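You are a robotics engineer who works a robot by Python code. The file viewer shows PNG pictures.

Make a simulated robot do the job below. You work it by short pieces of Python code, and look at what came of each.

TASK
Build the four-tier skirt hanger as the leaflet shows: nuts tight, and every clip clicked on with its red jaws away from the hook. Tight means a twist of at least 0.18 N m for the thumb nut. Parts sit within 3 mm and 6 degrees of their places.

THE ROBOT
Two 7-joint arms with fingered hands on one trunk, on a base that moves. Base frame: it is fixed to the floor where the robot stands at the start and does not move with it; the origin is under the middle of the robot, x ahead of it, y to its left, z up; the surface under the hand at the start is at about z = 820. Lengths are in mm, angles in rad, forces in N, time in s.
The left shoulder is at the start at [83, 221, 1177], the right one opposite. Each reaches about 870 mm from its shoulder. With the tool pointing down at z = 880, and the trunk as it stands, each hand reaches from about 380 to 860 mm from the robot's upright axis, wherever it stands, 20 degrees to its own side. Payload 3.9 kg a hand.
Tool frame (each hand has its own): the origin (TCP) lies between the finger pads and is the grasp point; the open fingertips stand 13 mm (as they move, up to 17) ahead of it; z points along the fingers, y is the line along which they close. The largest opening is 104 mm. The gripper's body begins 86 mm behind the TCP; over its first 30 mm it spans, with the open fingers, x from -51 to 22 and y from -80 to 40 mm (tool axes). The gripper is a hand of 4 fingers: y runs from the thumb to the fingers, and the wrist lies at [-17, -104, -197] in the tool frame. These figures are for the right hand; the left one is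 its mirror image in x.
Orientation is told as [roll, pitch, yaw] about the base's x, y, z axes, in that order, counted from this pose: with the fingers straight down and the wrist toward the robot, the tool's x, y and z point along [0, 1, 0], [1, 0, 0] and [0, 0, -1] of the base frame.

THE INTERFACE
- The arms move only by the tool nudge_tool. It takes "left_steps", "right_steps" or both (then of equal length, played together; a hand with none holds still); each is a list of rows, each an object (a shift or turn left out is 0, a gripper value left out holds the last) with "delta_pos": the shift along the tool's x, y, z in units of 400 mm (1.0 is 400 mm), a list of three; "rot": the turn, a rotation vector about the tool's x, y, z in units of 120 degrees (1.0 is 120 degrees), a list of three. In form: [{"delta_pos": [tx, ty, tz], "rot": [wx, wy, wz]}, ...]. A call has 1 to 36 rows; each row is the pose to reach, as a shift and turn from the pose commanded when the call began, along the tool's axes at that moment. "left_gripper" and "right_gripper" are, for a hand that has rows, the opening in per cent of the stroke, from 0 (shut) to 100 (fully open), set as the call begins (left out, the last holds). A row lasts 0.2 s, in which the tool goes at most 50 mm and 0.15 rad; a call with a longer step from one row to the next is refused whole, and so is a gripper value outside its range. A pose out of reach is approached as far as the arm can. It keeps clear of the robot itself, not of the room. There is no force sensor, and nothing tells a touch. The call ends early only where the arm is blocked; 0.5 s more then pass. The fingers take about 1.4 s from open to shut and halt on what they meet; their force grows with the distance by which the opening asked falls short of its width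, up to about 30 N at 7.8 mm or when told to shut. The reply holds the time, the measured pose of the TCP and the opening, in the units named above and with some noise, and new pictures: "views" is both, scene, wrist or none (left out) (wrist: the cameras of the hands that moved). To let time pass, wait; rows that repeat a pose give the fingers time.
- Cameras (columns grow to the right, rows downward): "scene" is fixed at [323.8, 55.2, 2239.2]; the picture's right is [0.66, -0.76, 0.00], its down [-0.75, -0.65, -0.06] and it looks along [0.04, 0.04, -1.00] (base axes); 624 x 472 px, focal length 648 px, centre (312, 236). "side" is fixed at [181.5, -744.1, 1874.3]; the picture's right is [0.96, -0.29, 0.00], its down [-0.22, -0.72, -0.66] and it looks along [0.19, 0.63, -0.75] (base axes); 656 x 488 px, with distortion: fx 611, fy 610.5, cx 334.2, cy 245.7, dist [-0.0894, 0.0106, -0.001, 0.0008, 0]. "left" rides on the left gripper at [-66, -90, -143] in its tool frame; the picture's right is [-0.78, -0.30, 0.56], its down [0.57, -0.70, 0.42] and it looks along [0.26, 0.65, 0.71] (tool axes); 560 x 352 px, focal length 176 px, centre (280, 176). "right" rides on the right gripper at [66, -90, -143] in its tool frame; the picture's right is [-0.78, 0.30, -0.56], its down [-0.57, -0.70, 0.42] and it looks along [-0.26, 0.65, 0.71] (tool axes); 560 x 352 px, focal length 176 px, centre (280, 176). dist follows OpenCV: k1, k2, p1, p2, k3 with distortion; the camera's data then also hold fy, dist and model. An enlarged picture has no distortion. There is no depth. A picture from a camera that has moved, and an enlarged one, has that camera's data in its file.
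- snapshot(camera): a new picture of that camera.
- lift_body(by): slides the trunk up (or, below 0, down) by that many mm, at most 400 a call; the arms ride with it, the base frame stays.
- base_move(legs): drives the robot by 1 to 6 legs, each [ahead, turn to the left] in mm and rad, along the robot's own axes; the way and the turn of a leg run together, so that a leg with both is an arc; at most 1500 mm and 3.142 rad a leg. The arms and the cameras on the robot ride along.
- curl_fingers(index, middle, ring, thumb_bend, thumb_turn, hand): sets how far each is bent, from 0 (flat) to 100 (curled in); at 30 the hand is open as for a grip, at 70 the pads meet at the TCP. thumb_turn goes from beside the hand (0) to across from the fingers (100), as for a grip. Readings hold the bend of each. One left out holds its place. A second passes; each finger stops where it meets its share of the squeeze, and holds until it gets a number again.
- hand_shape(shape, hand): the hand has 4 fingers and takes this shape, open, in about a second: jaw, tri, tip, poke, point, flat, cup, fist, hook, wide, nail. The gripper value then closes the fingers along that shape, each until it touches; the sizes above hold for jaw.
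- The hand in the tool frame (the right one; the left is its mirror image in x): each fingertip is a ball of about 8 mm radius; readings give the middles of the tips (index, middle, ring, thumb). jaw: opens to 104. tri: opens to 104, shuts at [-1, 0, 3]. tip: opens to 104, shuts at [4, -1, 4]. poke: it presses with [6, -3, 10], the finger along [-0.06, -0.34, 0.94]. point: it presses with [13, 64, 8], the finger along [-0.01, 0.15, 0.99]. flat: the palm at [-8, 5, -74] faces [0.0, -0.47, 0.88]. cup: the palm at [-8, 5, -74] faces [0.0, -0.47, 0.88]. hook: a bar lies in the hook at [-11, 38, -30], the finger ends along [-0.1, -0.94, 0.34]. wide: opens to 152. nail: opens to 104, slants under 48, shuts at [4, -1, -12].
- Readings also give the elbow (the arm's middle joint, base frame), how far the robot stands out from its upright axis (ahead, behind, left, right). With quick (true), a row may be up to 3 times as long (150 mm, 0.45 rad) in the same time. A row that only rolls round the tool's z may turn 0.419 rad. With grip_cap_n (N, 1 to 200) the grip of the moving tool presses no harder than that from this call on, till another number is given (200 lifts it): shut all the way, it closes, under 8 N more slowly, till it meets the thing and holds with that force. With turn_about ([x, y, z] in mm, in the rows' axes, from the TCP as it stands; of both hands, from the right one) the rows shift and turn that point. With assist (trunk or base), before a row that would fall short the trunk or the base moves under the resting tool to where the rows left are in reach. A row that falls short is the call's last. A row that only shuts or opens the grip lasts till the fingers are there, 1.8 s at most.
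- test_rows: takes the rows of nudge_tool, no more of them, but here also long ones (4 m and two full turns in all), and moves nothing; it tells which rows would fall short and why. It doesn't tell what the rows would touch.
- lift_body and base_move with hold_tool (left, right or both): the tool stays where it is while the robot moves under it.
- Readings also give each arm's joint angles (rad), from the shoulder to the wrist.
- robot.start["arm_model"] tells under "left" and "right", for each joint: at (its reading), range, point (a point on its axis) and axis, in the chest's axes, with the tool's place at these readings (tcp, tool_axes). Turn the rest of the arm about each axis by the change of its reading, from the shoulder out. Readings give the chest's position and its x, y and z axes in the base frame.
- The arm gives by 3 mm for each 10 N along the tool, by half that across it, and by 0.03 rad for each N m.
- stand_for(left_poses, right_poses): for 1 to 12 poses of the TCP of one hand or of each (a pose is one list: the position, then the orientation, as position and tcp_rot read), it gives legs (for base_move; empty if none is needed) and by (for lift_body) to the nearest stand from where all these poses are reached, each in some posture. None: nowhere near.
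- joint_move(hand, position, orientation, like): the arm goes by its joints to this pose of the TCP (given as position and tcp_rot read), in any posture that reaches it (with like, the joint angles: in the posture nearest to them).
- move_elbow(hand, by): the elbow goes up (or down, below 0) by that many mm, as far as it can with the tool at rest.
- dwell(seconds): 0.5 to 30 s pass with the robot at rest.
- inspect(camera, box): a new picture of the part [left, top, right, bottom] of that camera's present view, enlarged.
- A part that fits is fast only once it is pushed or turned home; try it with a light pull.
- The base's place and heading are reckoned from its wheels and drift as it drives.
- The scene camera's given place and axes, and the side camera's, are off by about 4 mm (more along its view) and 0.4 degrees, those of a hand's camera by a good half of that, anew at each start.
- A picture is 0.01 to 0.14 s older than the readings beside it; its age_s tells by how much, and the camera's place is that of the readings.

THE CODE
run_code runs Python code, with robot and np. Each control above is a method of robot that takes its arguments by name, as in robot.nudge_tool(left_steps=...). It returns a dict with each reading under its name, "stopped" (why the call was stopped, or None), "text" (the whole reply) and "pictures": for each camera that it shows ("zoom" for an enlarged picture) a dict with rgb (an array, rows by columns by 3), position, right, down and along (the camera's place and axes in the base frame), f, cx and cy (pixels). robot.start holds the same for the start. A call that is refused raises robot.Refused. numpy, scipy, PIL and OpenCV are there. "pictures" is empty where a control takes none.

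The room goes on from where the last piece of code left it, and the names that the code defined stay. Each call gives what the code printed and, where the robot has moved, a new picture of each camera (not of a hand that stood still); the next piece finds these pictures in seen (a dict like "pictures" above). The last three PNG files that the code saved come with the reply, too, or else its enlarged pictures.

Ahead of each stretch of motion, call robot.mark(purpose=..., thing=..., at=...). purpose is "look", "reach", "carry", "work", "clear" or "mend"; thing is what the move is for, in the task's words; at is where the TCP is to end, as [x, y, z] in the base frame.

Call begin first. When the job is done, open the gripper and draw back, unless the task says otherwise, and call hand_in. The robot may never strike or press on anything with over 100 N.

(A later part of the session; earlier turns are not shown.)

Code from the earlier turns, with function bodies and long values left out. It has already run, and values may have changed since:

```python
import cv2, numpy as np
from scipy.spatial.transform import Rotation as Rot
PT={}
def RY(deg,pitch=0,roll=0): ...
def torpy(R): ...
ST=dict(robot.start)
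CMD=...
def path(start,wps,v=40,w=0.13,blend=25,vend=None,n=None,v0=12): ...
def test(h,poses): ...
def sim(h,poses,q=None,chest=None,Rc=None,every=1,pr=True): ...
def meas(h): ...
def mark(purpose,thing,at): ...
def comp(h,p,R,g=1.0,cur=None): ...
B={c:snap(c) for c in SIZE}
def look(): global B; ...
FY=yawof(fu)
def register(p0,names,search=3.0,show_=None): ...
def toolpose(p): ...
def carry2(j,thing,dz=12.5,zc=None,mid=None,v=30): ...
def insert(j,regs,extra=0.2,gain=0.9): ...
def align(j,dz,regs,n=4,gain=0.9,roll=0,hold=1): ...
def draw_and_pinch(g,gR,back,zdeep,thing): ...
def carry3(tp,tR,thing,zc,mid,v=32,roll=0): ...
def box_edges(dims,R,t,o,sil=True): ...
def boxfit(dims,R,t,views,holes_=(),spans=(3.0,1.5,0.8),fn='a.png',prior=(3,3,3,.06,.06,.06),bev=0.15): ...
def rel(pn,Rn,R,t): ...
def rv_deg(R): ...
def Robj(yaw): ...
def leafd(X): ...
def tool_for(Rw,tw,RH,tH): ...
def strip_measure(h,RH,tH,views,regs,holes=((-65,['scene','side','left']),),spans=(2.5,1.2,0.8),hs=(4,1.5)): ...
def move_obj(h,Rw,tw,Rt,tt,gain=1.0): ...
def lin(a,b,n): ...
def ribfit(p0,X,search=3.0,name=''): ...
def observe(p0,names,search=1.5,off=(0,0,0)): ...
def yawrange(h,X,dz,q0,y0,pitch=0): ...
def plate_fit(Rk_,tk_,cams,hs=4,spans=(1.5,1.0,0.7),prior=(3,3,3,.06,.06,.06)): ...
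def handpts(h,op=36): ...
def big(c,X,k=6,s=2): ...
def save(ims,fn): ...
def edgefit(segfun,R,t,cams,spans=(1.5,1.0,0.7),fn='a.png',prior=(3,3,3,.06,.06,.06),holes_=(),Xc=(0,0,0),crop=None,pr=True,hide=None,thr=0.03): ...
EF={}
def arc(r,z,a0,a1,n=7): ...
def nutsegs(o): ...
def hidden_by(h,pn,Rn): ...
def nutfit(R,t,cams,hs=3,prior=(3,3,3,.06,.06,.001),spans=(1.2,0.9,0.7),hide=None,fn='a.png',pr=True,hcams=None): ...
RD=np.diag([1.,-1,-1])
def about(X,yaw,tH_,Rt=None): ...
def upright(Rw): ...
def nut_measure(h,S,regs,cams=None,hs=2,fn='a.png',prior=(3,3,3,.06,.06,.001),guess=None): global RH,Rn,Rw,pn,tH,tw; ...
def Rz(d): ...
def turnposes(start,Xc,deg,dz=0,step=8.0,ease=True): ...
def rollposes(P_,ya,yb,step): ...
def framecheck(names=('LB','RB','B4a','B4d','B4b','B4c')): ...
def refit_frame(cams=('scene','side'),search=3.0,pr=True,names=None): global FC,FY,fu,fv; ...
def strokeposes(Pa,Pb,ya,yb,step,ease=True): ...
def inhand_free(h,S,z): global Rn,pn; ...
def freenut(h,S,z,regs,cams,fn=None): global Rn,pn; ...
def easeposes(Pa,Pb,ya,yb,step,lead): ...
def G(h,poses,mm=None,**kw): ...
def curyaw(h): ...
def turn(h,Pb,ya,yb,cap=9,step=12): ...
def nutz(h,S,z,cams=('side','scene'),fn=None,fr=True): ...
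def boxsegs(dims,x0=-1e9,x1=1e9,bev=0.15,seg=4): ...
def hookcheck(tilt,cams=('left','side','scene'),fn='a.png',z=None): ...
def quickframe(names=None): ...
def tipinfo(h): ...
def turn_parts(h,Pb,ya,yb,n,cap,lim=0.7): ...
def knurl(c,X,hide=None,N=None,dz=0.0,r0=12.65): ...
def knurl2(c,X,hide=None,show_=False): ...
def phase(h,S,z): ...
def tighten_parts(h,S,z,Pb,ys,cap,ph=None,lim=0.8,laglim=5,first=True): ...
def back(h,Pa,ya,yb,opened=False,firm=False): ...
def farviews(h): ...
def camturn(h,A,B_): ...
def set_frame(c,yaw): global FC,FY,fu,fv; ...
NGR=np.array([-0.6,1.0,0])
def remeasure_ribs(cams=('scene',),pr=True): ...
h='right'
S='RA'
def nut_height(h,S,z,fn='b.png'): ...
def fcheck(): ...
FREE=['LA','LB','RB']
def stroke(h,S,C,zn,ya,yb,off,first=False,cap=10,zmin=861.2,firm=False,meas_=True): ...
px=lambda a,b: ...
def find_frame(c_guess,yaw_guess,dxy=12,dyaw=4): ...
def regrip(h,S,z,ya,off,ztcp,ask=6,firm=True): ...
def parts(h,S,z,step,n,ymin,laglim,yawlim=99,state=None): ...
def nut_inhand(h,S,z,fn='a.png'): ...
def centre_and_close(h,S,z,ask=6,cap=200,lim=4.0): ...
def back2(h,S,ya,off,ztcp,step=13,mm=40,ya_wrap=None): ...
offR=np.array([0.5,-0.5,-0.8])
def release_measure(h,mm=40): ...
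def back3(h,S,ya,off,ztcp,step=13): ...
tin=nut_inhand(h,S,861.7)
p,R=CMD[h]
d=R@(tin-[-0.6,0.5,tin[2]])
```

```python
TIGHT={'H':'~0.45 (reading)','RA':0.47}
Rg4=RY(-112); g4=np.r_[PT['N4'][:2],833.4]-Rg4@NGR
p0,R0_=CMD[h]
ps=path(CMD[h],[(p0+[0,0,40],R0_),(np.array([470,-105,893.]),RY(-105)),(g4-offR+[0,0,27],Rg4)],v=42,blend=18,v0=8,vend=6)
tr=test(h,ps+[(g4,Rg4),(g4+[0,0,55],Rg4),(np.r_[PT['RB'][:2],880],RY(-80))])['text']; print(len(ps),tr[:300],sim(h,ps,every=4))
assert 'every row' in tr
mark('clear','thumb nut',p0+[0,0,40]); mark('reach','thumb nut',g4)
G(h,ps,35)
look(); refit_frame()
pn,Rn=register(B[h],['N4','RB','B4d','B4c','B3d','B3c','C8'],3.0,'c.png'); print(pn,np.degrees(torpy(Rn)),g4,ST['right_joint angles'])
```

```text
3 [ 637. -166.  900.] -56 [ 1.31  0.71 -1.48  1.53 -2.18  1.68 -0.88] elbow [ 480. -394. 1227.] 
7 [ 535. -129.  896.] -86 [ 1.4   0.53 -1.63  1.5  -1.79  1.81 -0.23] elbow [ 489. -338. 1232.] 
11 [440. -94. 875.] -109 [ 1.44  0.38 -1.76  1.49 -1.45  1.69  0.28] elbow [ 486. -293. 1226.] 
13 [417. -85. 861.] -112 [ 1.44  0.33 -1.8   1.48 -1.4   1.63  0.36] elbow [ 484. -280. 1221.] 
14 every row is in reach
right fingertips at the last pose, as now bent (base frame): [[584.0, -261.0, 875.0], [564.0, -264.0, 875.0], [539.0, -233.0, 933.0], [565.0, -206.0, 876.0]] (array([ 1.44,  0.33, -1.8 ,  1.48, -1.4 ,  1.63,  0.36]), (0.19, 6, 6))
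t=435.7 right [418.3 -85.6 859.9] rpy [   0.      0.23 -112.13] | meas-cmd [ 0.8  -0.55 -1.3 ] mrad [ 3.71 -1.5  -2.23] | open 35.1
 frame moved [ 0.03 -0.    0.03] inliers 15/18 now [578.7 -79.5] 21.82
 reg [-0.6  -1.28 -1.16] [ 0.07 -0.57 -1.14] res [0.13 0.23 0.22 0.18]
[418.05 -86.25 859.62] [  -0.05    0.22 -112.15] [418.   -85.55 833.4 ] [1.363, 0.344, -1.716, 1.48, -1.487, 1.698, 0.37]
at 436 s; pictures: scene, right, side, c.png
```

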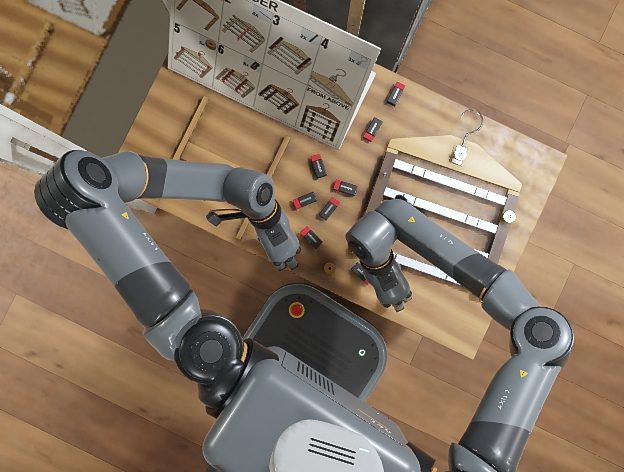

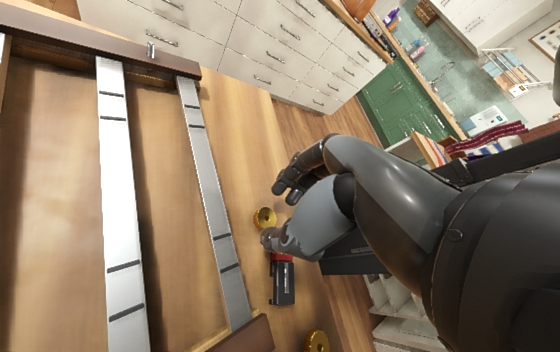

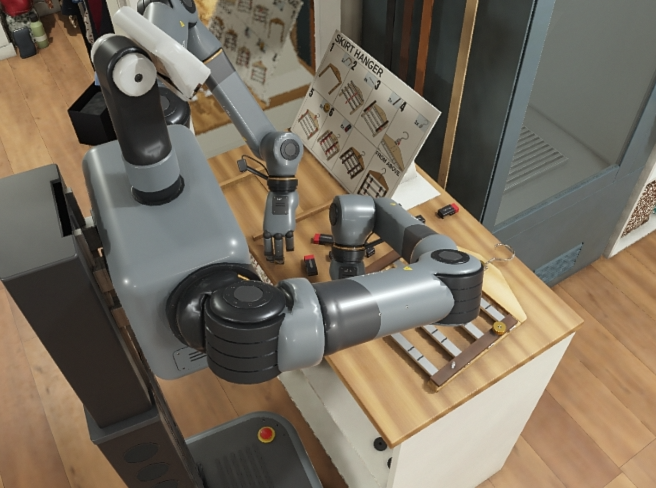

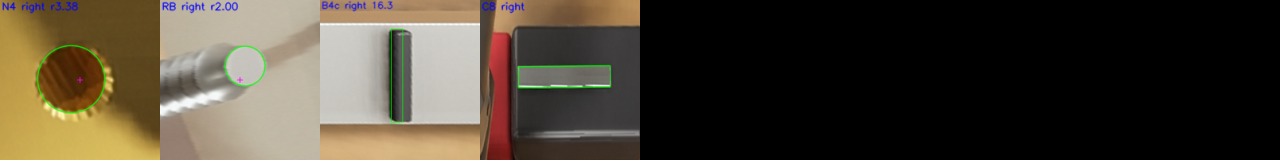

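```python
tg=comp(h,g4,Rg4,cur=(pn,Rn))
G(h,path(CMD[h],[tg],v=11,v0=8,vend=3),pr=False)
G(h,[CMD[h]]*5,0,grip_cap_n=200); print(tipinfo(h))
look(); pn,Rn=register(B[h],['RB','B4d','B4c','B3d','B3c','C8'],3.0)
Rw,tw=nutfit(RD,np.r_[PT['N4'][:2],833.8],[h],hide=hidden_by(h,pn,Rn),prior=(3,3,.3,.05,.05,.001),fn='b.png')
RH,tH=rel(pn,Rn,Rw,tw); print(pn,tw,tH,np.degrees(RH[:2,2])); assert 12<ST['right_opening']<23 and np.linalg.norm(tH[:2])<3.5
S='RB'; y0=36
Rt=RY(y0,-3.5,1.2)
hp=(PT[S]+[0,0,13+3]-offR-Rt@np.array([-0.6,1.1,tH[2]-0.5]),Rt)
p0,R0_=CMD[h]
ps=[(p0+[0,0,3],R0_)]; ps+=path(ps[0],[(p0+[0,0,44],RY(-105)),(np.array([500,-170,893.]),RY(-35)),(hp[0]+[-6,5,16],RY(y0-8,-3,1)),hp],v=32,w=0.14,blend=16,v0=7,vend=4)
t_=test(h,ps)['text']; print(len(ps),t_[:80],sim(h,ps,pr=False)); assert 'every row' in t_
mark('carry','thumb nut',hp[0])
G(h,ps+[ps[-1]]); print(ST['right_fingertips'],ST['right_joint angles'])
RGRB=['B3c','B3d','B4c','B4d','B2c','B2d','B3b','B2b']
RH=Rot.from_rotvec(np.radians([3.0,-1.2,0])).as_matrix()@RH; tH=np.array([-0.6,1.1,tH[2]-0.5])
nut_measure(h,S,RGRB,cams=['right','scene'],prior=(2,2,.5,.05,.05,.001))
```

```text
t=438.7 right [417.7 -85.7 834.1] rpy [   0.06   -0.46 -112.13] | meas-cmd [ 0.25 -1.36 -0.88] mrad [-3.94  1.53 -4.85] | open 17.4
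tips [[7.5, 16.7, 4.1], [-11.0, 14.1, 2.3], [-1.2, -17.0, 2.6]] op 17.4 yawerr -4.8
 reg [ 0.05 -2.26 -0.77] [ 0.61 -0.11 -1.12] res [0.48 0.37 0.1 ]
 edgefit: 31 edges, inliers [30], rms 0.20
[417.39 -86.59 834.9 ] [416.63 -87.96 833.8 ] [-0.19  1.54  1.12] [-1.96 -1.88]
23 every row is in reach
right fingertips at the last pose, as now bent (base frame (array([ 1.6 ,  1.32, -2.1 ,  2.09, -2.64,  0.39, -1.75]), (0.18, 5, 20))
t=443.8 right [ 567.2 -234.5  878.9] rpy [ 1.49 -3.61 35.92] | meas-cmd [-1.24 -0.89 -0.73] mrad [ 5.21  1.41 -1.01] | open 15.1
[[7.5, 16.7, 4.1], [-11.3, 13.5, 3.5], [-30.4, -4.6, -63.0], [-0.2, -16.9, 1.7]] [1.723, 1.264, -2.236, 2.112, -2.78, 0.391, -1.534]
 reg [-0.39 -0.72 -1.94] [-0.3   1.85  0.76] res [0.01 0.13 0.06 0.02 0.11 0.06 0.11]
 edgefit: 61 edges, inliers [29, 30], rms 0.18
 nut top [ 568.27 -233.36  878.98] bottom-stud [-1.66  0.77  3.72] tilt [1.19 0.96] | in hand [ 0.84  1.08 -0.26] [-1.31 -2.13] | tcp-cmd [-0.53 -1.04 -0.99]
at 444 s; pictures: scene, right, side, b.png, a.png
```

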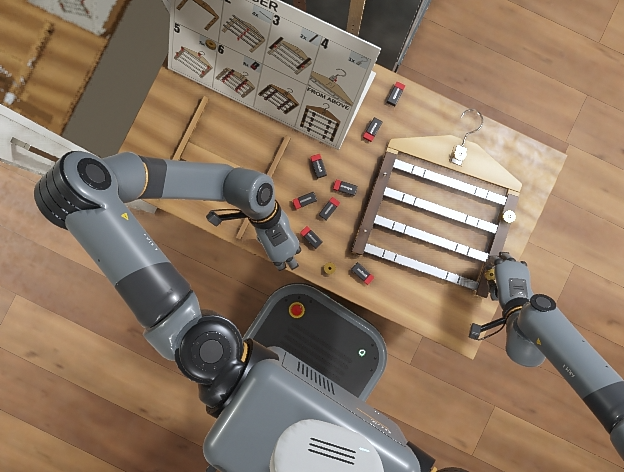

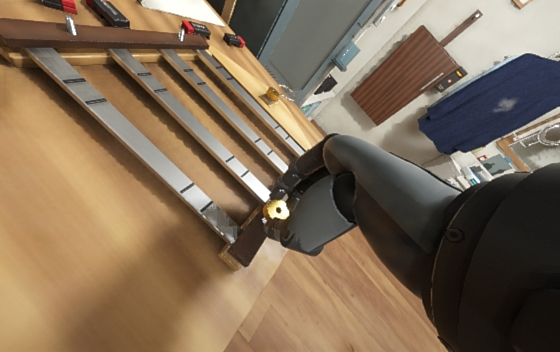

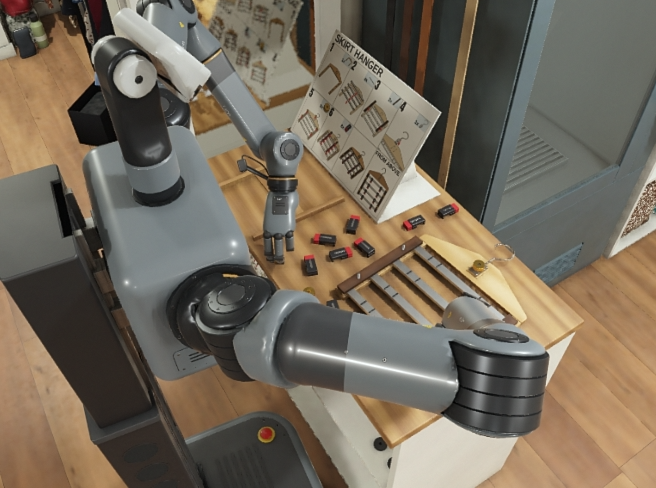

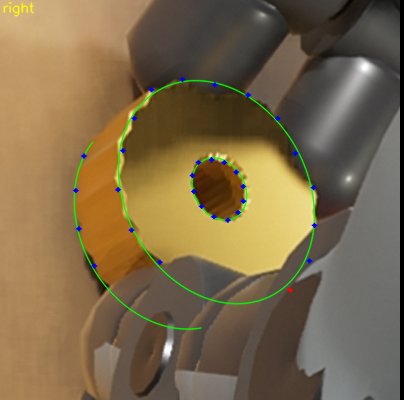

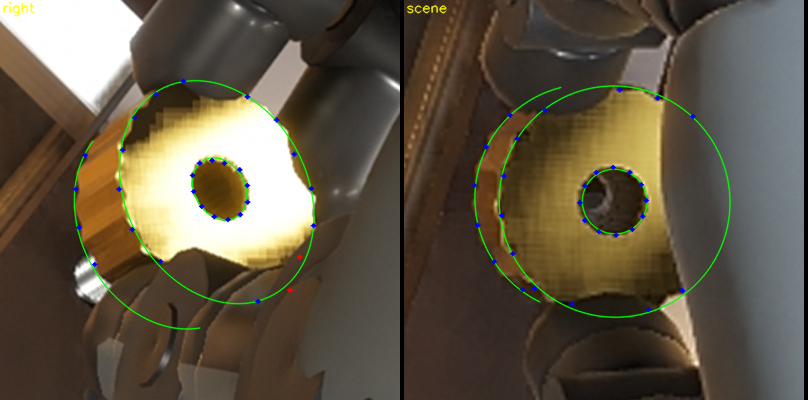

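```python
def nut_on(h,S,regs,cams):
    for it in range(3):
        e=tw+13*Rw[:,2]-PT[S]
        if np.linalg.norm(e[:2])<0.9 and e[2]<2.2: break
        t1=move_obj(h,Rw,tw,Rot.from_matrix([upright(Rw),upright(Rw),Rw]).mean().as_matrix(),PT[S]+[0,0,13+1.0],gain=0.85)
        G(h,lin(CMD[h],t1,2)+[t1],pr=False); nut_measure(h,S,regs,cams=cams,prior=(2,2,.5,.03,.03,.001),fn=None)
    else: raise RuntimeError('not aligned')
    p,R=CMD[h]; e=tw+13*Rw[:,2]-PT[S]; d=-e*[1,1,0]; dz=e[2]+5.5
    G(h,[(p+0.6*d-[0,0,dz*s],R) for s in(.18,.42,.72,1)],pr=False)
    nut_measure(h,S,regs,cams=cams,prior=(2,2,1,.03,.03,.001),fn=None); ims=list(EF['ims'])
    if (tw+13*Rw[:,2]-PT[S])[2]>-3.5: save(ims,'a.png'); raise RuntimeError('nut did not go on')
    FREE.remove(S); G(h,[CMD[h]],34,pr=False)
    look(); refit_frame(); pn,Rn=register(B[h],regs,3.0)
    R_,t_=nutfit(RD,np.r_[PT[S][:2],866.3],cams,hs=1.5,hide=hidden_by(h,pn,Rn),fn=None,prior=(1,1,2,.03,.03,.001)); print('free nut',t_-PT[S],t_[2],np.degrees(R_[:2,2]))
    save(ims+EF['ims'],'a.png'); return t_[2]
zn=nut_on(h,S,RGRB,['right','scene'])
C=PT[S][:2].copy()
for y1 in(36,20,0):
    ps=[(np.r_[C,866],RY(y)) for y in range(y1,-300,-12)]; print(y1,test(h,ps)['text'][:260])
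print(ST['right_joint angles'],ST['right_elbow'])
```

```text
reg [-0.1  -0.64 -2.3 ] [ 0.    0.6  -0.08] res [0.05 0.14 0.08 0.09 0.12 0.04]
 edgefit: 59 edges, inliers [30, 29], rms 0.18
 nut top [ 570.2  -233.25  877.16] bottom-stud [0.27 0.75 1.89] tilt [1.21 0.36] | in hand [ 1.3   0.79 -0.54] [-1.81 -1.66] | tcp-cmd [ 0.25 -0.66 -0.78]
 reg [ 1.   -0.98 -2.28] [-0.91  1.43  0.95] res [0.04 0.12 0.02 0.03 0.15 0.06]
 edgefit: 59 edges, inliers [30, 29], rms 0.18
 nut top [ 570.37 -233.81  869.51] bottom-stud [ 0.31  0.28 -5.76] tilt [0.6  0.78] | in hand [ 1.04  0.89 -0.28] [-1.13 -1.98] | tcp-cmd [ 0.35 -0.64 -0.77]
 frame moved [-0.07  0.   -0.01] inliers 27/29 now [578.6 -79.5] 21.8
 reg [ 0.82 -1.   -2.01] [-0.9   1.38  0.83] res [0.05 0.16 0.07 0.11 0.12]
 edgefit: 68 edges, inliers [34, 33], rms 0.17
free nut [ 0.08 -0.24  3.97] 866.2323096306815 [-0.02 -0.73]
36 right hand would fall short: row 16, 17, 18, 19, 20, 21, 22, 23, 24 (row 16: joint 3, 5 at its end (1 is at the shoulder); short by 3.0 mm and 1.641 rad; another posture of the arm reaches the last pose; with assist the robot looks for a place from which the r
20 right hand would fall short: row 15, 16, 17, 18, 19, 20, 21, 22, 23 (row 15: joint 3, 5 at its end (1 is at the shoulder); short by 2.0 mm and 1.588 rad; another posture of the arm reaches the last pose; with assist the robot looks for a place from which the r
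0 right hand would fall short: row 13, 14, 15, 16, 17, 18, 19, 20, 21 (row 13: joint 3, 5 at its end (1 is at the shoulder); short by 3.0 mm and 1.658 rad; another posture of the arm reaches the last pose; with assist the robot looks for a place from which the r
[1.62, 1.293, -2.136, 2.068, -2.66, 0.379, -1.712] [406.0, -518.9, 1331.2]
at 447 s; pictures: scene, right, side, a.png
```

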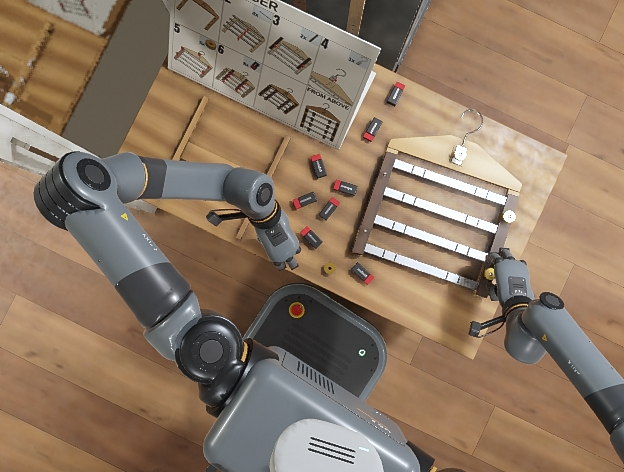

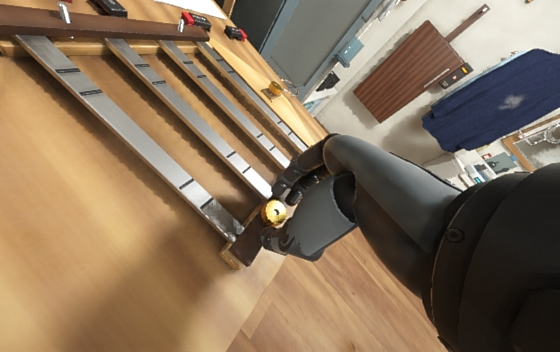

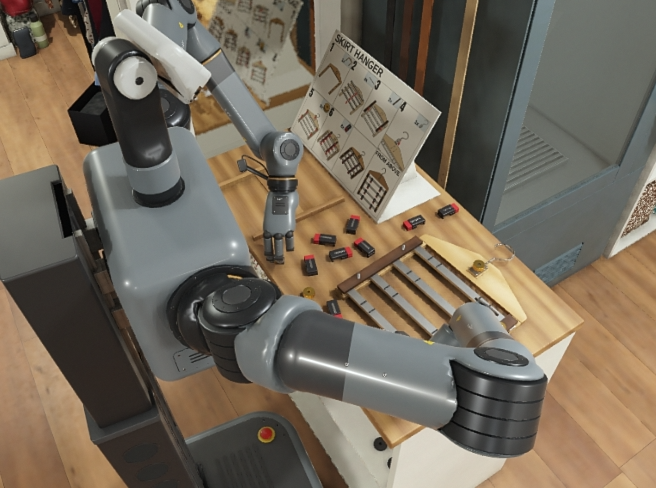

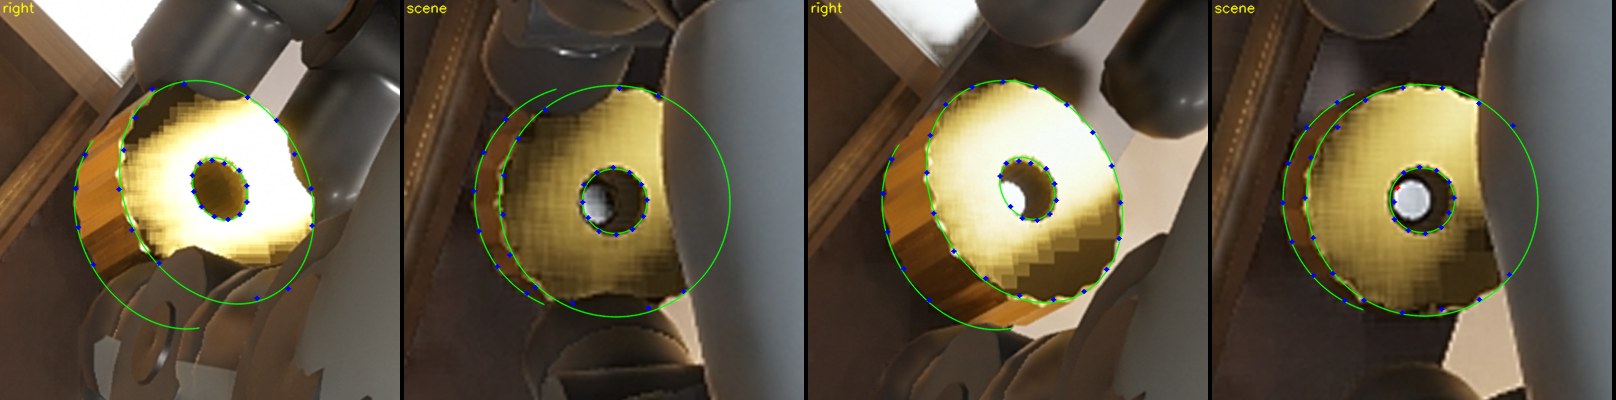

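```python
def rows_for(h,poses):
    p0,Rr=CMD[h]; out=[]; prev=np.zeros(3)
    for p,R in poses:
        v=Rot.from_matrix(Rr.T@R).as_rotvec(); a=np.linalg.norm(v)
        ax=v/a if a>1e-9 else (prev/np.linalg.norm(prev) if np.linalg.norm(prev)>1e-9 else np.array([0,0,1.]))
        v=min([ax*(a+k*2*np.pi) for k in(-2,-1,0,1)],key=lambda c:np.linalg.norm(c-prev)); prev=v
        out.append(dict(delta_pos=[float(x) for x in Rr.T@(np.asarray(p)-p0)/400],rot=[float(x) for x in v/np.radians(120)]))
    return out
ps=[(np.r_[C,866],RY(y)) for y in range(30,-330,-12)]; print(test(h,ps)['text'][:300]); print(sim(h,ps,every=2))
```

```text
every row is in reach
right fingertips at the last pose, as now bent (base frame): [[583.0, -211.0, 861.0], [596.0, -226.0, 861.0], [585.0, -262.0, 920.0], [551.0, -252.0, 862.0]]
1 [ 570. -234.  866.] 18 [ 1.53  1.25 -2.01  2.1  -2.58  0.71 -1.54] elbow [ 420. -513. 1313.] 
3 [ 570. -234.  866.] -6 [ 1.45  1.15 -1.88  2.1  -2.51  1.07 -1.23] elbow [ 437. -496. 1291.] 
5 [ 570. -234.  866.] -30 [ 1.4   1.03 -1.79  2.   -2.36  1.36 -0.96] elbow [ 455. -470. 1270.] 
7 [ 570. -234.  866.] -54 [ 1.35  0.92 -1.7   1.85 -2.18  1.57 -0.71] elbow [ 466. -447. 1248.] 
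9 [ 570. -234.  866.] -78 [ 1.31  0.83 -1.65  1.67 -1.99  1.69 -0.46] elbow [ 472. -427. 1232.] 
11 [ 570. -234.  866.] -102 [ 1.31  0.78 -1.65  1.49 -1.76  1.74 -0.21] elbow [ 476. -413. 1225.] 
13 [ 570. -234.  866.] -126 [ 1.3   0.76 -1.66  1.34 -1.54  1.73  0.04] elbow [ 477. -409. 1220.] 
15 [ 570. -234.  866.] -150 [ 1.27  0.78 -1.65  1.24 -1.33  1.69  0.29] elbow [ 473. -417. 1214.] 
17 [ 570. -234.  866.] -174 [ 1.21  0.84 -1.62  1.21 -1.16  1.6   0.55] elbow [ 465. -437. 1207.] 
19 [ 570. -234.  866.] 162 [ 1.14  0.94 -1.56  1.26 -1.03  1.46  0.83] elbow [ 449. -468. 1203.] 
21 [ 570. -234.  866.] 138 [ 1.06  1.06 -1.51  1.37 -0.93  1.24  1.12] elbow [ 427. -502. 1203.] 
23 [ 570. -234.  866.] 114 [ 0.98  1.19 -1.48  1.52 -0.89  0.97  1.41] elbow [ 401. -534. 1210.] 
25 [ 570. -234.  866.] 90 [ 0.94  1.31 -1.5   1.69 -0.91  0.65  1.75] elbow [ 377. -557. 1224.] 
27 [ 570. -234.  866.] 66 [ 1.06  1.39 -1.67  1.83 -1.13  0.33  2.32] elbow [ 371. -564. 1252.] 
29 [ 570. -234.  866.] 42 [ 1.66  1.26 -2.5   2.05 -0.42 -0.29  2.17] elbow [ 413. -516. 1329.] 
(array([ 1.66,  1.26, -2.5 ,  2.05, -0.42, -0.29,  2.17]), (0.07, 3, 29))
at 447 s; pictures: scene, side
```

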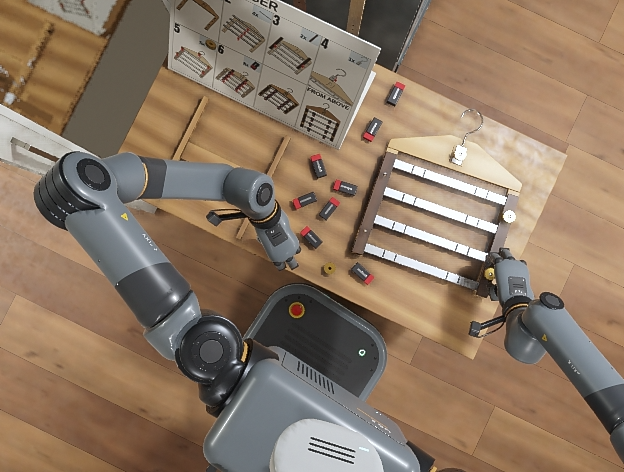

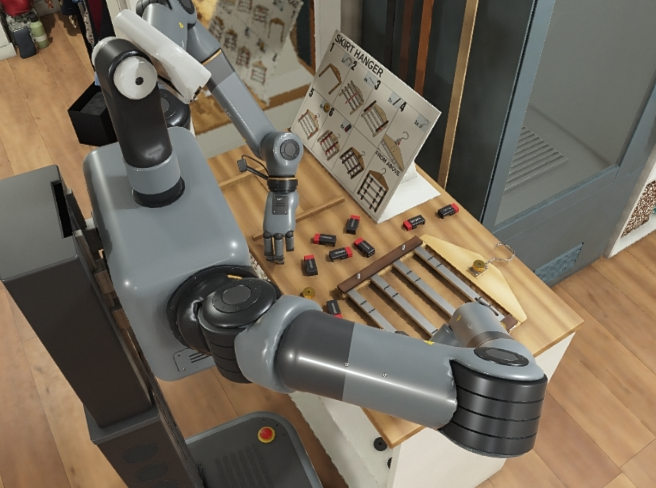

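```python
YAW={}
def swing_back(h,S,ya,off,ztcp,step=16,mm=36,lift=3.0,lead=(0.7,4)):
    s=1 if h=='left' else -1; y=YAW[h]
    P0=CMD[h][0].copy(); Pa=np.r_[PT[S][:2]-off[:2],ztcp-off[2]]
    ps=easeposes(P0,Pa,y,ya,step,lead); n=len(ps); nl=len(lead); d=Pa-P0; nf=n-nl
    # shifts: at most 0.5 mm in a fast row; the lift is taken in the slow rows and given back in the last ones
    pts=[]; L=np.linalg.norm(d); fast=min(1,0.3*nf/max(L,1e-6))
    for i in range(n):
        f=0 if i<nl-1 else (1-fast)+fast*(i-nl+1)/nf
        z=0 if i<nl-1 else (lift if i<n-1 else 0)
        pts.append(P0+d*f+[0,0,z])
    ps=[(p,R) for p,(q,R) in zip(pts,ps)]
    G(h,ps,mm,pr=False); YAW[h]=ya
def light_stroke(h,S,yb,z,feed,cap=10,check=True):
    s=1 if h=='left' else -1; P0=CMD[h][0].copy(); Pa=P0.copy()
    look(); x=refit_frame(pr=False,search=4.0); tin=nut_inhand(h,S,z,'a.png'); d=CMD[h][1]@(tin-[s*0.6,0.5,tin[2]])
    if np.linalg.norm(d)>4: raise RuntimeError('off centre %s'%tin)
    Pa=P0+0.6*d; Pb=P0-[0,0,feed]
    ps=easeposes(Pa,Pb,YAW[h],yb,12,(0.3,1,6)); t_=test(h,ps)['text']
    if 'every row' not in t_: raise RuntimeError(t_[:200])
    G(h,ps,13,grip_cap_n=cap,pr=False); YAW[h]=yb
    look(); x2=refit_frame(pr=False,search=4.0); out,tin2=nut_height(h,S,z-abs(yb-curya)/360,'b.png')
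    print('t=%.0f'%ST['time'],'start',tin.round(1),x.round(1),'| end',tin2.round(1),x2.round(1),out,tipinfo(h))
    if ST[h+'_opening']<13.8 or np.linalg.norm(tin2[:2])>4.5: raise RuntimeError('grip lost?')
mark('work','thumb nut',np.r_[C,861.5])
curya=25; yb=-265
G(h,lin(CMD[h],(np.r_[C-offR[:2],zn-1.0-offR[2]],RY(curya)),3),34,pr=False); YAW[h]=curya
light_stroke(h,S,yb,zn,0.8); zn-=0.79
swing_back(h,S,curya,offR,max(zn-1.0,861.8),lift=0)
light_stroke(h,S,yb,zn,0.8); zn-=0.79; print(zn)
```

```text
t=454 start [-1.   1.5 -0.3] [ 0.  0. -0.] | end [ 0.4 -0.  -1.3] [-0.8 -1.2 -0.2] {'side': (np.float64(865.09), 31)} tips [[7.9, 16.9, 4.1], [-10.8, 14.8, 3.4], [1.0, -18.5, 2.3]] op 19.7 yawerr -4.1
t=465 start [-0.4  1.  -0.3] [-0.  0. -0.] | end [ 0.1  0.4 -0.5] [-1.  -0.9 -0.3] {'side': (np.float64(864.44), 29)} tips [[7.9, 17.8, 3.9], [-11.1, 16.0, 4.1], [0.4, -18.6, 3.0]] op 18.7 yawerr 0.9
864.6523096306815
at 465 s; pictures: scene, right, side, a.png, b.png
```

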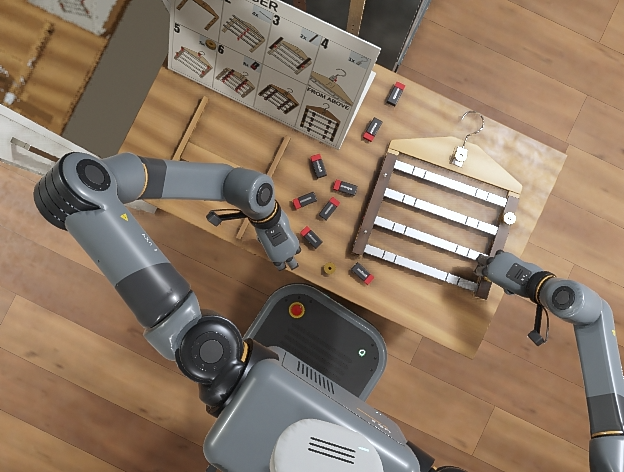

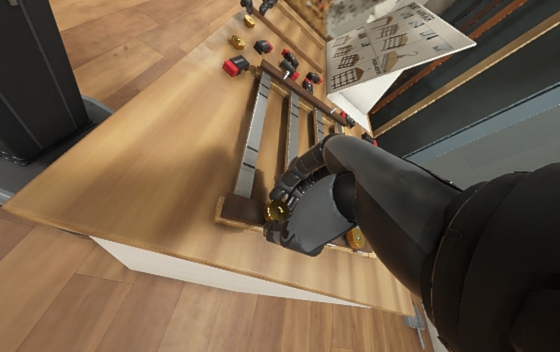

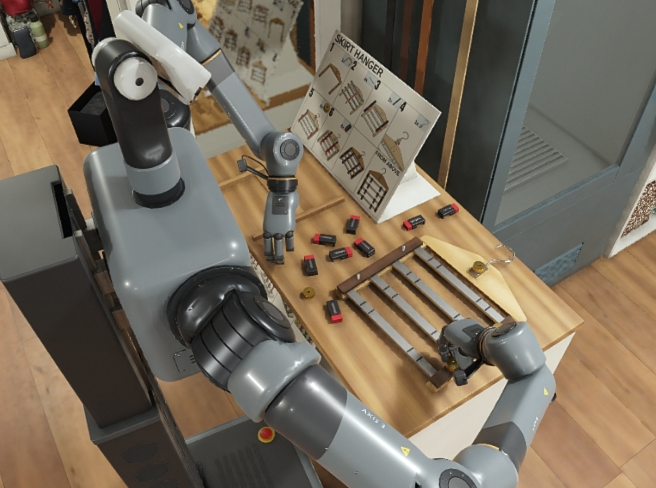

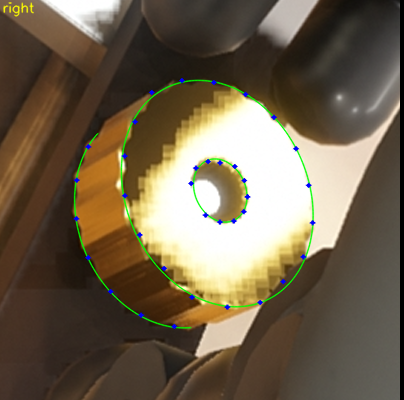

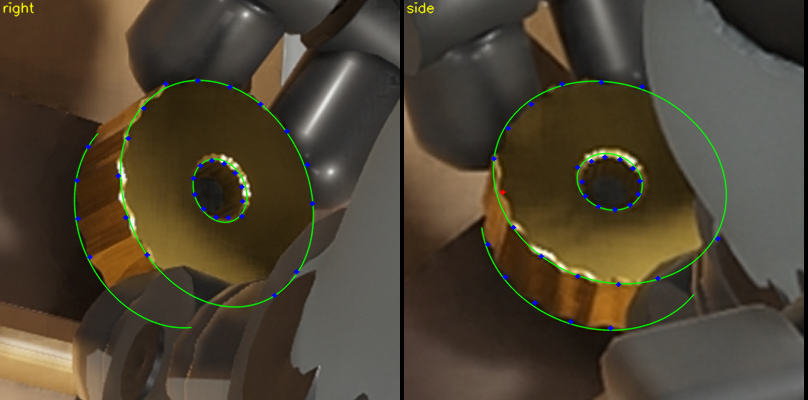

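```python
offR=np.array([0.0,-0.9,-0.8])
for k in range(3):
    swing_back(h,S,curya,offR,max(zn-1.0,862.0),lift=0 if zn>864 else 2.5)
    light_stroke(h,S,yb,zn,0.8 if zn>863.5 else 0.0); zn-=0.79
print(zn)
```

```text
t=476 start [-0.7  1.2  0.1] [ 0.  0. -0.] | end [ 0.7  0.4 -0.2] [-1.  -0.6 -0.4] {'side': (np.float64(863.59), 29), 'tip': np.float64(863.51)} tips [[8.2, 16.8, 4.0], [-10.6, 15.5, 2.7], [0.5, -19.0, 3.1]] op 19.7 yawerr -2.1
t=486 start [-0.9  0.9 -0.4] [-0.  0. -0.] | end [ 0.1  0.7 -0.3] [-0.7 -0.5 -0.2] {'side': (np.float64(863.09), 27), 'tip': np.float64(860.9)} tips [[7.7, 17.0, 4.4], [-11.2, 14.8, 4.4], [-1.3, -18.6, 3.6]] op 16.1 yawerr -4.1
t=497 start [-0.9  1.2  0.3] [-0.1  0.2 -0. ] | end [-0.2  1.   0.2] [-0.5 -0.7 -0.1] {'side': (np.float64(861.93), 29), 'tip': np.float64(860.82)} tips [[8.1, 17.7, 3.6], [-10.7, 15.5, 2.7], [-1.1, -18.1, 2.7]] op 20.1 yawerr 2.9
862.2823096306817
at 497 s; pictures: scene, right, side, a.png, b.png
```

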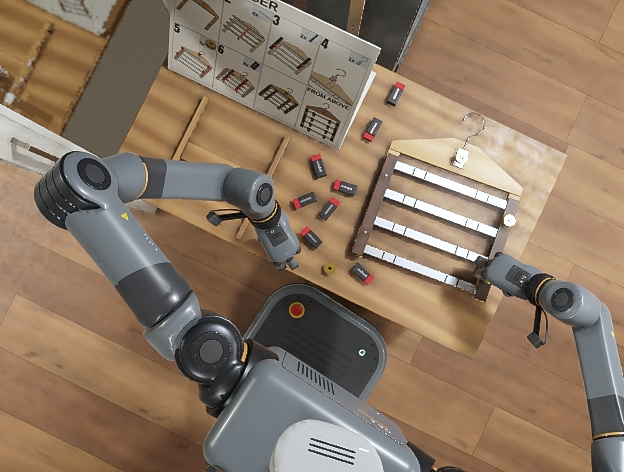

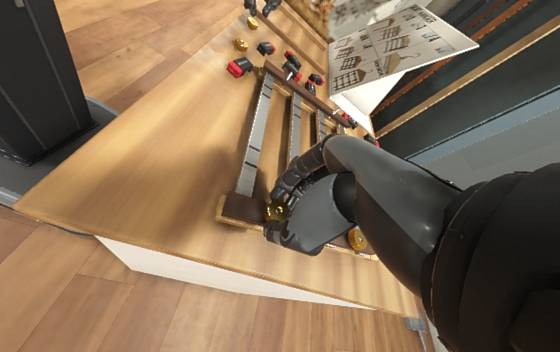

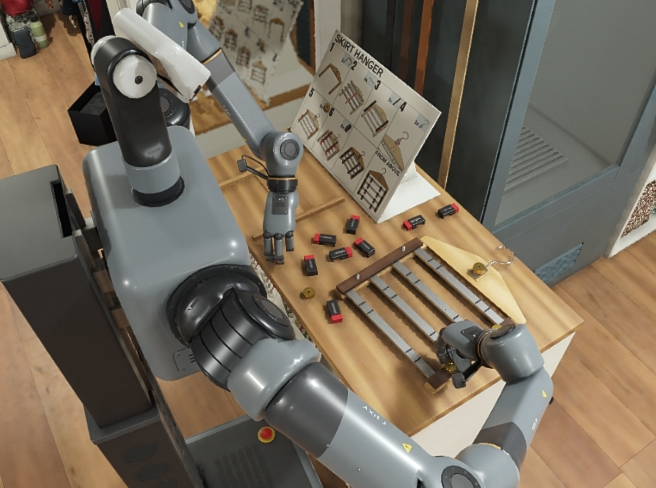

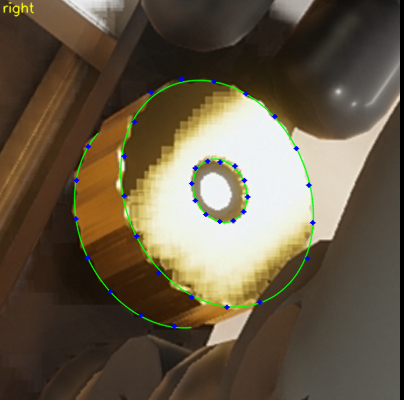

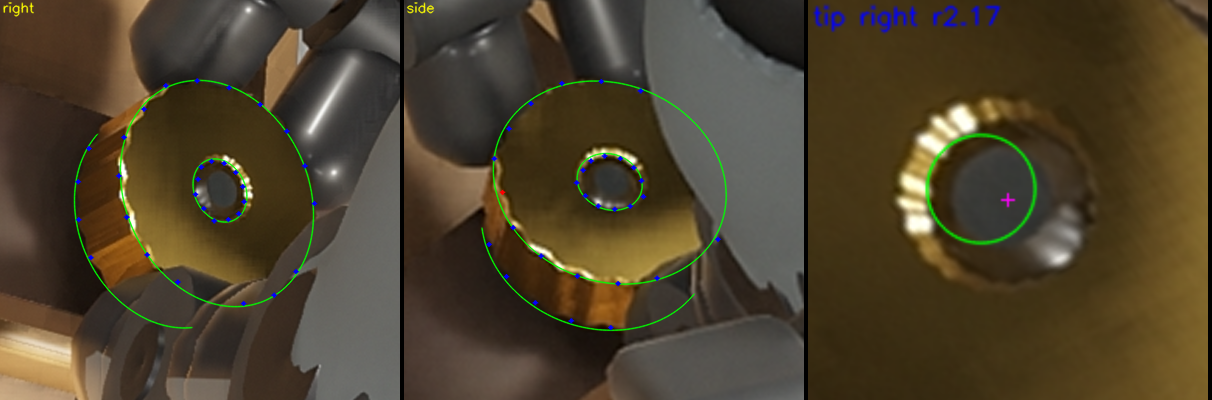

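```python
def tighten(h,S,z,ymin,steps=(40,25,25,25,25,25,25),target=10.0):
    ph=phase(h,S,z); firm=False; steps=list(steps); yes=[]; tot=0
    while True:
        step=12 if firm else (steps.pop(0) if steps else 25); y=YAW[h]; y2=y-step
        if y2<ymin: print('  end of stroke'); return 'end'
        G(h,easeposes(CMD[h][0],CMD[h][0],y,y2,min(10,step*.6),(min(5,step/3),)),pr=False); YAW[h]=y2
        x=quickframe(); p2=phase(h,S,z); lag=((p2[0]-ph[0]-x[2])+step+3)%18-3; ph=p2
        pm,Rm=meas(h); Rc_=toolpose(B[h])[1]; ye=np.mean([Rot.from_matrix(R_@CMD[h][1].T).as_rotvec()[2]*1000 for R_ in(Rm,Rc_)]); yes.append(ye)
        tin=inhand_free(h,S,z)
        print('  yaw %.0f frame'%y2,x.round(2),'knurl',p2,'lag %.1f'%lag,'ye %.1f'%ye,'in hand',tin.round(1),tipinfo(h))
        if x[2]<-1.5 or ST[h+'_opening']<9.5 or abs(tin[0])>3.5: return 'grip'
        if ye>target: return 'tight'
        if ye>3.5 or (lag>2.5 and len(yes)>1): firm=True
swing_back(h,S,curya,offR,861.4,lift=3.0)
centre_and_close(h,S,862.2)
why=tighten(h,S,861.9,-200); print(why)
```

```text
frame moved [-0.02  0.    0.01] inliers 25/28 now [574.4 -83.1] 20.68
 in hand [-1.4  0.1 -0.2] [35]
 closed tips [[7.5, 14.0, 2.9], [-11.2, 12.7, 3.1], [-0.7, -13.1, 1.9]] op 13.9 yawerr 1.7
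  yaw -15 frame [ 1.09 -0.71  0.35] knurl (15.8, 0.085) lag -0.6 ye -2.1 in hand [-0.6  2.1 -0.2] tips [[7.5, 14.0, 2.9], [-11.2, 12.7, 3.1], [-0.7, -12.2, 2.1]] op 13.7 yawerr -3.2
  yaw -40 frame [-0.08 -0.29  0.02] knurl (8.1, 0.083) lag -0.7 ye -1.7 in hand [-0.1  2.1 -0.2] tips [[7.9, 14.9, 4.7], [-11.2, 12.7, 3.1], [0.9, -13.2, 2.4]] op 13.3 yawerr -2.9
  yaw -65 frame [-0.55 -1.28 -0.03] knurl (13.6, 0.022) lag 12.5 ye -1.2 in hand [-0.4  2.3  0. ] tips [[7.9, 14.9, 4.7], [-11.2, 12.7, 3.1], [0.3, -13.8, 2.5]] op 13.3 yawerr -1.5
  yaw -77 frame [ 0.01 -0.3   0.01] knurl (9.4, 0.072) lag 7.8 ye 0.7 in hand [-1.1  3.2  1.7] tips [[7.9, 14.9, 4.7], [-11.2, 12.7, 3.1], [0.3, -13.8, 2.5]] op 13.3 yawerr 0.9
  yaw -89 frame [-0.42 -0.14 -0.11] knurl (16.7, 0.082) lag 1.4 ye -0.5 in hand [-0.1  1.8 -0.6] tips [[7.9, 14.9, 4.7], [-11.2, 12.7, 3.1], [-0.9, -13.6, 1.3]] op 13.3 yawerr -0.7
  yaw -101 frame [-0.05  0.25 -0.05] knurl (5.5, 0.076) lag 0.9 ye 3.8 in hand [-0.6  2.3  0.4] tips [[7.8, 15.1, 2.7], [-11.6, 11.7, 3.0], [-0.9, -13.6, 1.3]] op 13.3 yawerr 2.8
  yaw -113 frame [-0.09  0.07 -0.04] knurl (11.5, 0.098) lag 0.0 ye 2.5 in hand [-0.5  2.6  0.5] tips [[7.8, 15.1, 2.7], [-11.6, 11.7, 3.0], [-0.9, -13.6, 1.3]] op 13.2 yawerr 3.2
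  yaw -125 frame [-0.35  0.29 -0.14] knurl (0.7, 0.082) lag 1.3 ye 7.5 in hand [-0.7  2.7  0.9] tips [[7.8, 15.1, 2.7], [-11.6, 11.7, 3.0], [0.1, -13.3, 1.8]] op 13.3 yawerr 7.7
  yaw -137 frame [-0.51  0.48 -0.21] knurl (7.5, 0.074) lag 1.0 ye 5.2 in hand [-0.1  1.8 -0.8] tips [[7.8, 15.1, 2.7], [-11.6, 11.7, 3.0], [-1.5, -13.2, 2.1]] op 13.2 yawerr 5.1
  yaw -149 frame [-0.03  0.06 -0.02] knurl (15.4, 0.093) lag 1.9 ye 10.3 in hand [-0.7  2.1 -0.3] tips [[7.8, 15.1, 2.7], [-11.3, 13.2, 2.9], [-1.5, -13.2, 2.1]] op 13.2 yawerr 9.5
tight
at 514 s; pictures: scene, right, side, a.png
```

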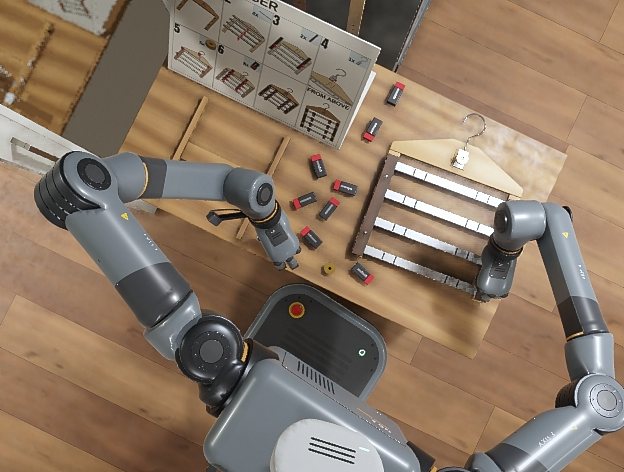

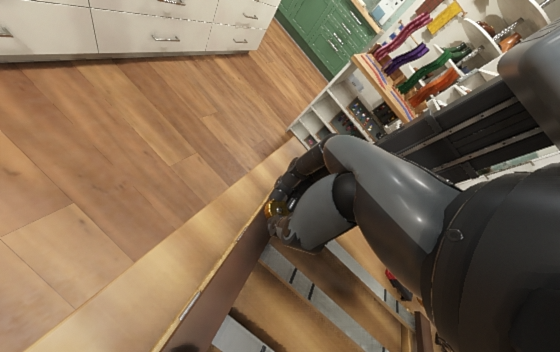

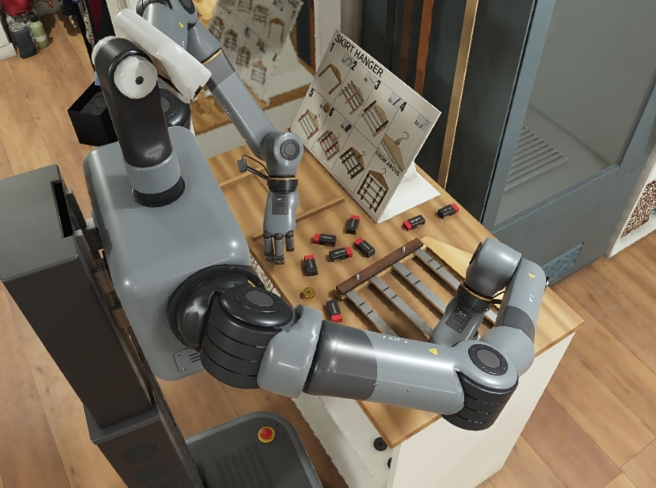

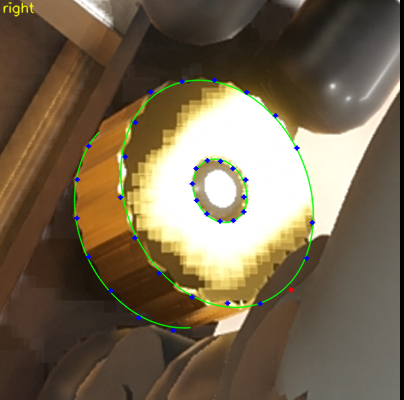

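```python
sb=release_measure(h,36); print(quickframe().round(2),phase(h,S,861.6)); print(nut_height(h,S,861.6,'b.png'))
```

```text
spring-back mrad [  0.7  -0.9 -10.5] (169, 0.12679844014906738) -> twist ~0.35 Nm | tips [[7.8, 15.1, 2.7], [-11.3, 13.2, 2.9], [-1.5, -13.2, 2.1]] op 13.2 yawerr 9.5 -> tips [[8.8, 25.3, 4.4], [-10.5, 25.5, 2.7], [-0.2, -25.7, 2.5]] op 36.9 yawerr 0.5
[ 0.    0.   -0.01] (17.2, 0.101)
({'tip': np.float64(860.23)}, array([-0.01,  1.65, -0.34]))
at 516 s; pictures: scene, right, side, b.png
```

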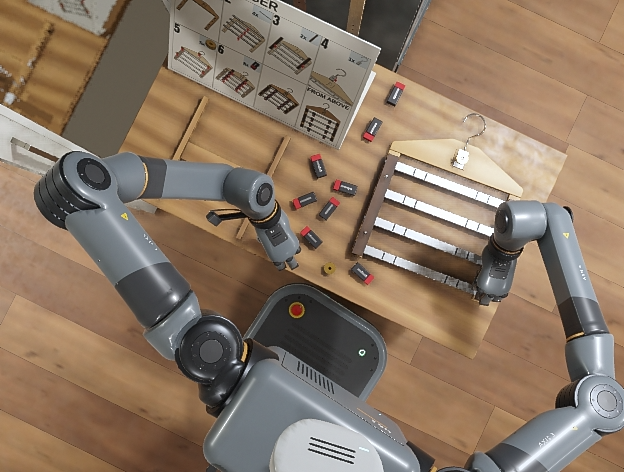

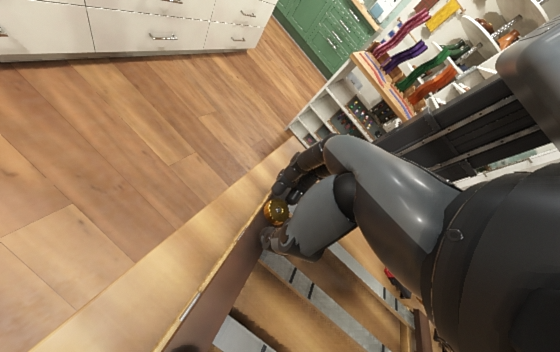

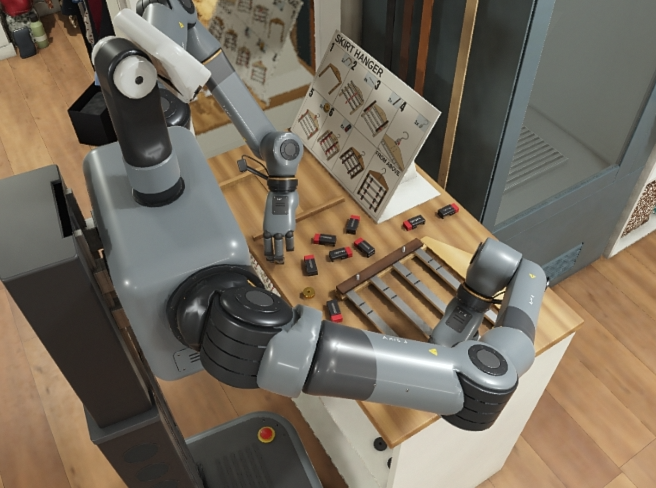

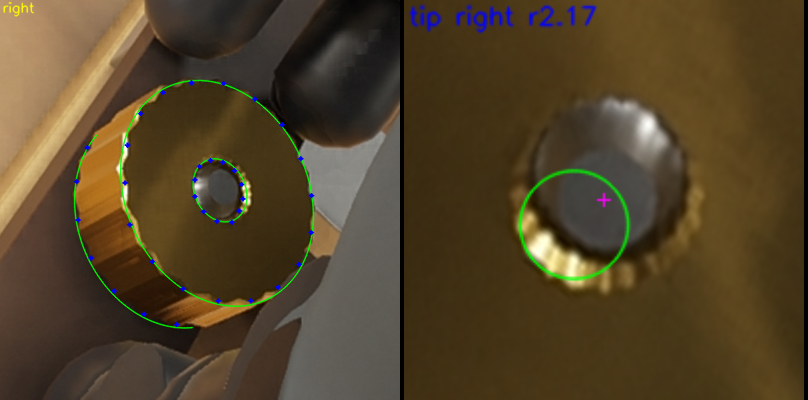

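```python
TIGHT['RB']=0.35; S='RA'
p0,R0_=CMD[h]; Pa=np.r_[PT[S][:2]-offR[:2]-(RY(-55)@[-.6,.5,0])[:2],861.8-offR[2]]
ps=path(CMD[h],[(p0+[0,0,24],R0_),(Pa+[0,0,24],RY(-62)),(Pa,RY(-55))],v=26,w=0.145,blend=9,v0=8,vend=4)
t_=test(h,ps+[(Pa,RY(-110))])['text']; print(len(ps),t_[:80],[round(p[2]) for p,R in ps]); assert 'every row' in t_
mark('reach','thumb nut',Pa)
G(h,ps,38); YAW[h]=-55
print(phase(h,S,861.6),FY)
centre_and_close(h,S,861.6)
mark('work','thumb nut',Pa)
why=tighten(h,S,861.6,-110,steps=(12,12,12,12)); print(why)
sb=release_measure(h,36); print(quickframe().round(2),phase(h,S,861.6),FY)
```

```text
14 every row is in reach
right fingertips at the last pose, as now bent (base frame [876, 886, 886, 886, 886, 886, 886, 886, 886, 887, 887, 884, 870, 863]
t=519.8 right [ 684.4 -191.9  861.9] rpy [  0.06   0.23 -55.12] | meas-cmd [ 0.91 -0.23 -0.7 ] mrad [ 3.85  1.47 -2.07] | open 39.2
(16.8, 0.115) 20.449347191909933
 frame moved [-0.03 -0.02  0.01] inliers 21/21 now [573.4 -84.7] 20.44
 in hand [-2.3  1.2  0.8] [36]
 closed tips [[8.1, 15.3, 4.3], [-10.8, 15.0, 3.2], [-0.4, -18.8, 2.6]] op 14.4 yawerr -2.1
  yaw -67 frame [-0.47 -0.41 -0.2 ] knurl (15.4, 0.059) lag 11.7 ye 2.2 in hand [-2.2  0.5  0.6] tips [[8.1, 15.1, 4.2], [-10.8, 15.0, 3.2], [-3.6, -17.9, 2.1]] op 13.6 yawerr 1.4
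  yaw -79 frame [-1.05  0.1  -0.43] knurl (10.9, 0.074) lag 7.9 ye 9.6 in hand [-3.   0.4  0.4] tips [[8.5, 14.0, 4.3], [-10.8, 15.0, 3.2], [-4.7, -17.3, 1.7]] op 13.7 yawerr 8.8
  yaw -91 frame [-0.04  0.01 -0.01] knurl (16.4, 0.08) lag -0.5 ye 11.4 in hand [-2.8  0.7  0.9] tips [[8.5, 14.0, 4.3], [-10.8, 15.0, 3.2], [-3.2, -18.1, 2.4]] op 13.4 yawerr 12.2
tight
 spring-back mrad [  3.4   1.2 -26.3] (143, 0.24990083823872578) -> twist ~0.88 Nm | tips [[8.5, 14.0, 4.3], [-10.8, 15.0, 3.2], [-3.2, -18.1, 2.4]] op 13.4 yawerr 12.2 -> tips [[9.1, 25.4, 4.6], [-11.4, 25.9, 4.1], [-1.3, -26.5, 2.8]] op 36.0 yawerr 1.3
[ 0.01  0.1  -0.02] (17.6, 0.093) 19.774684455991913
at 526 s; pictures: scene, right, side, a.png
```

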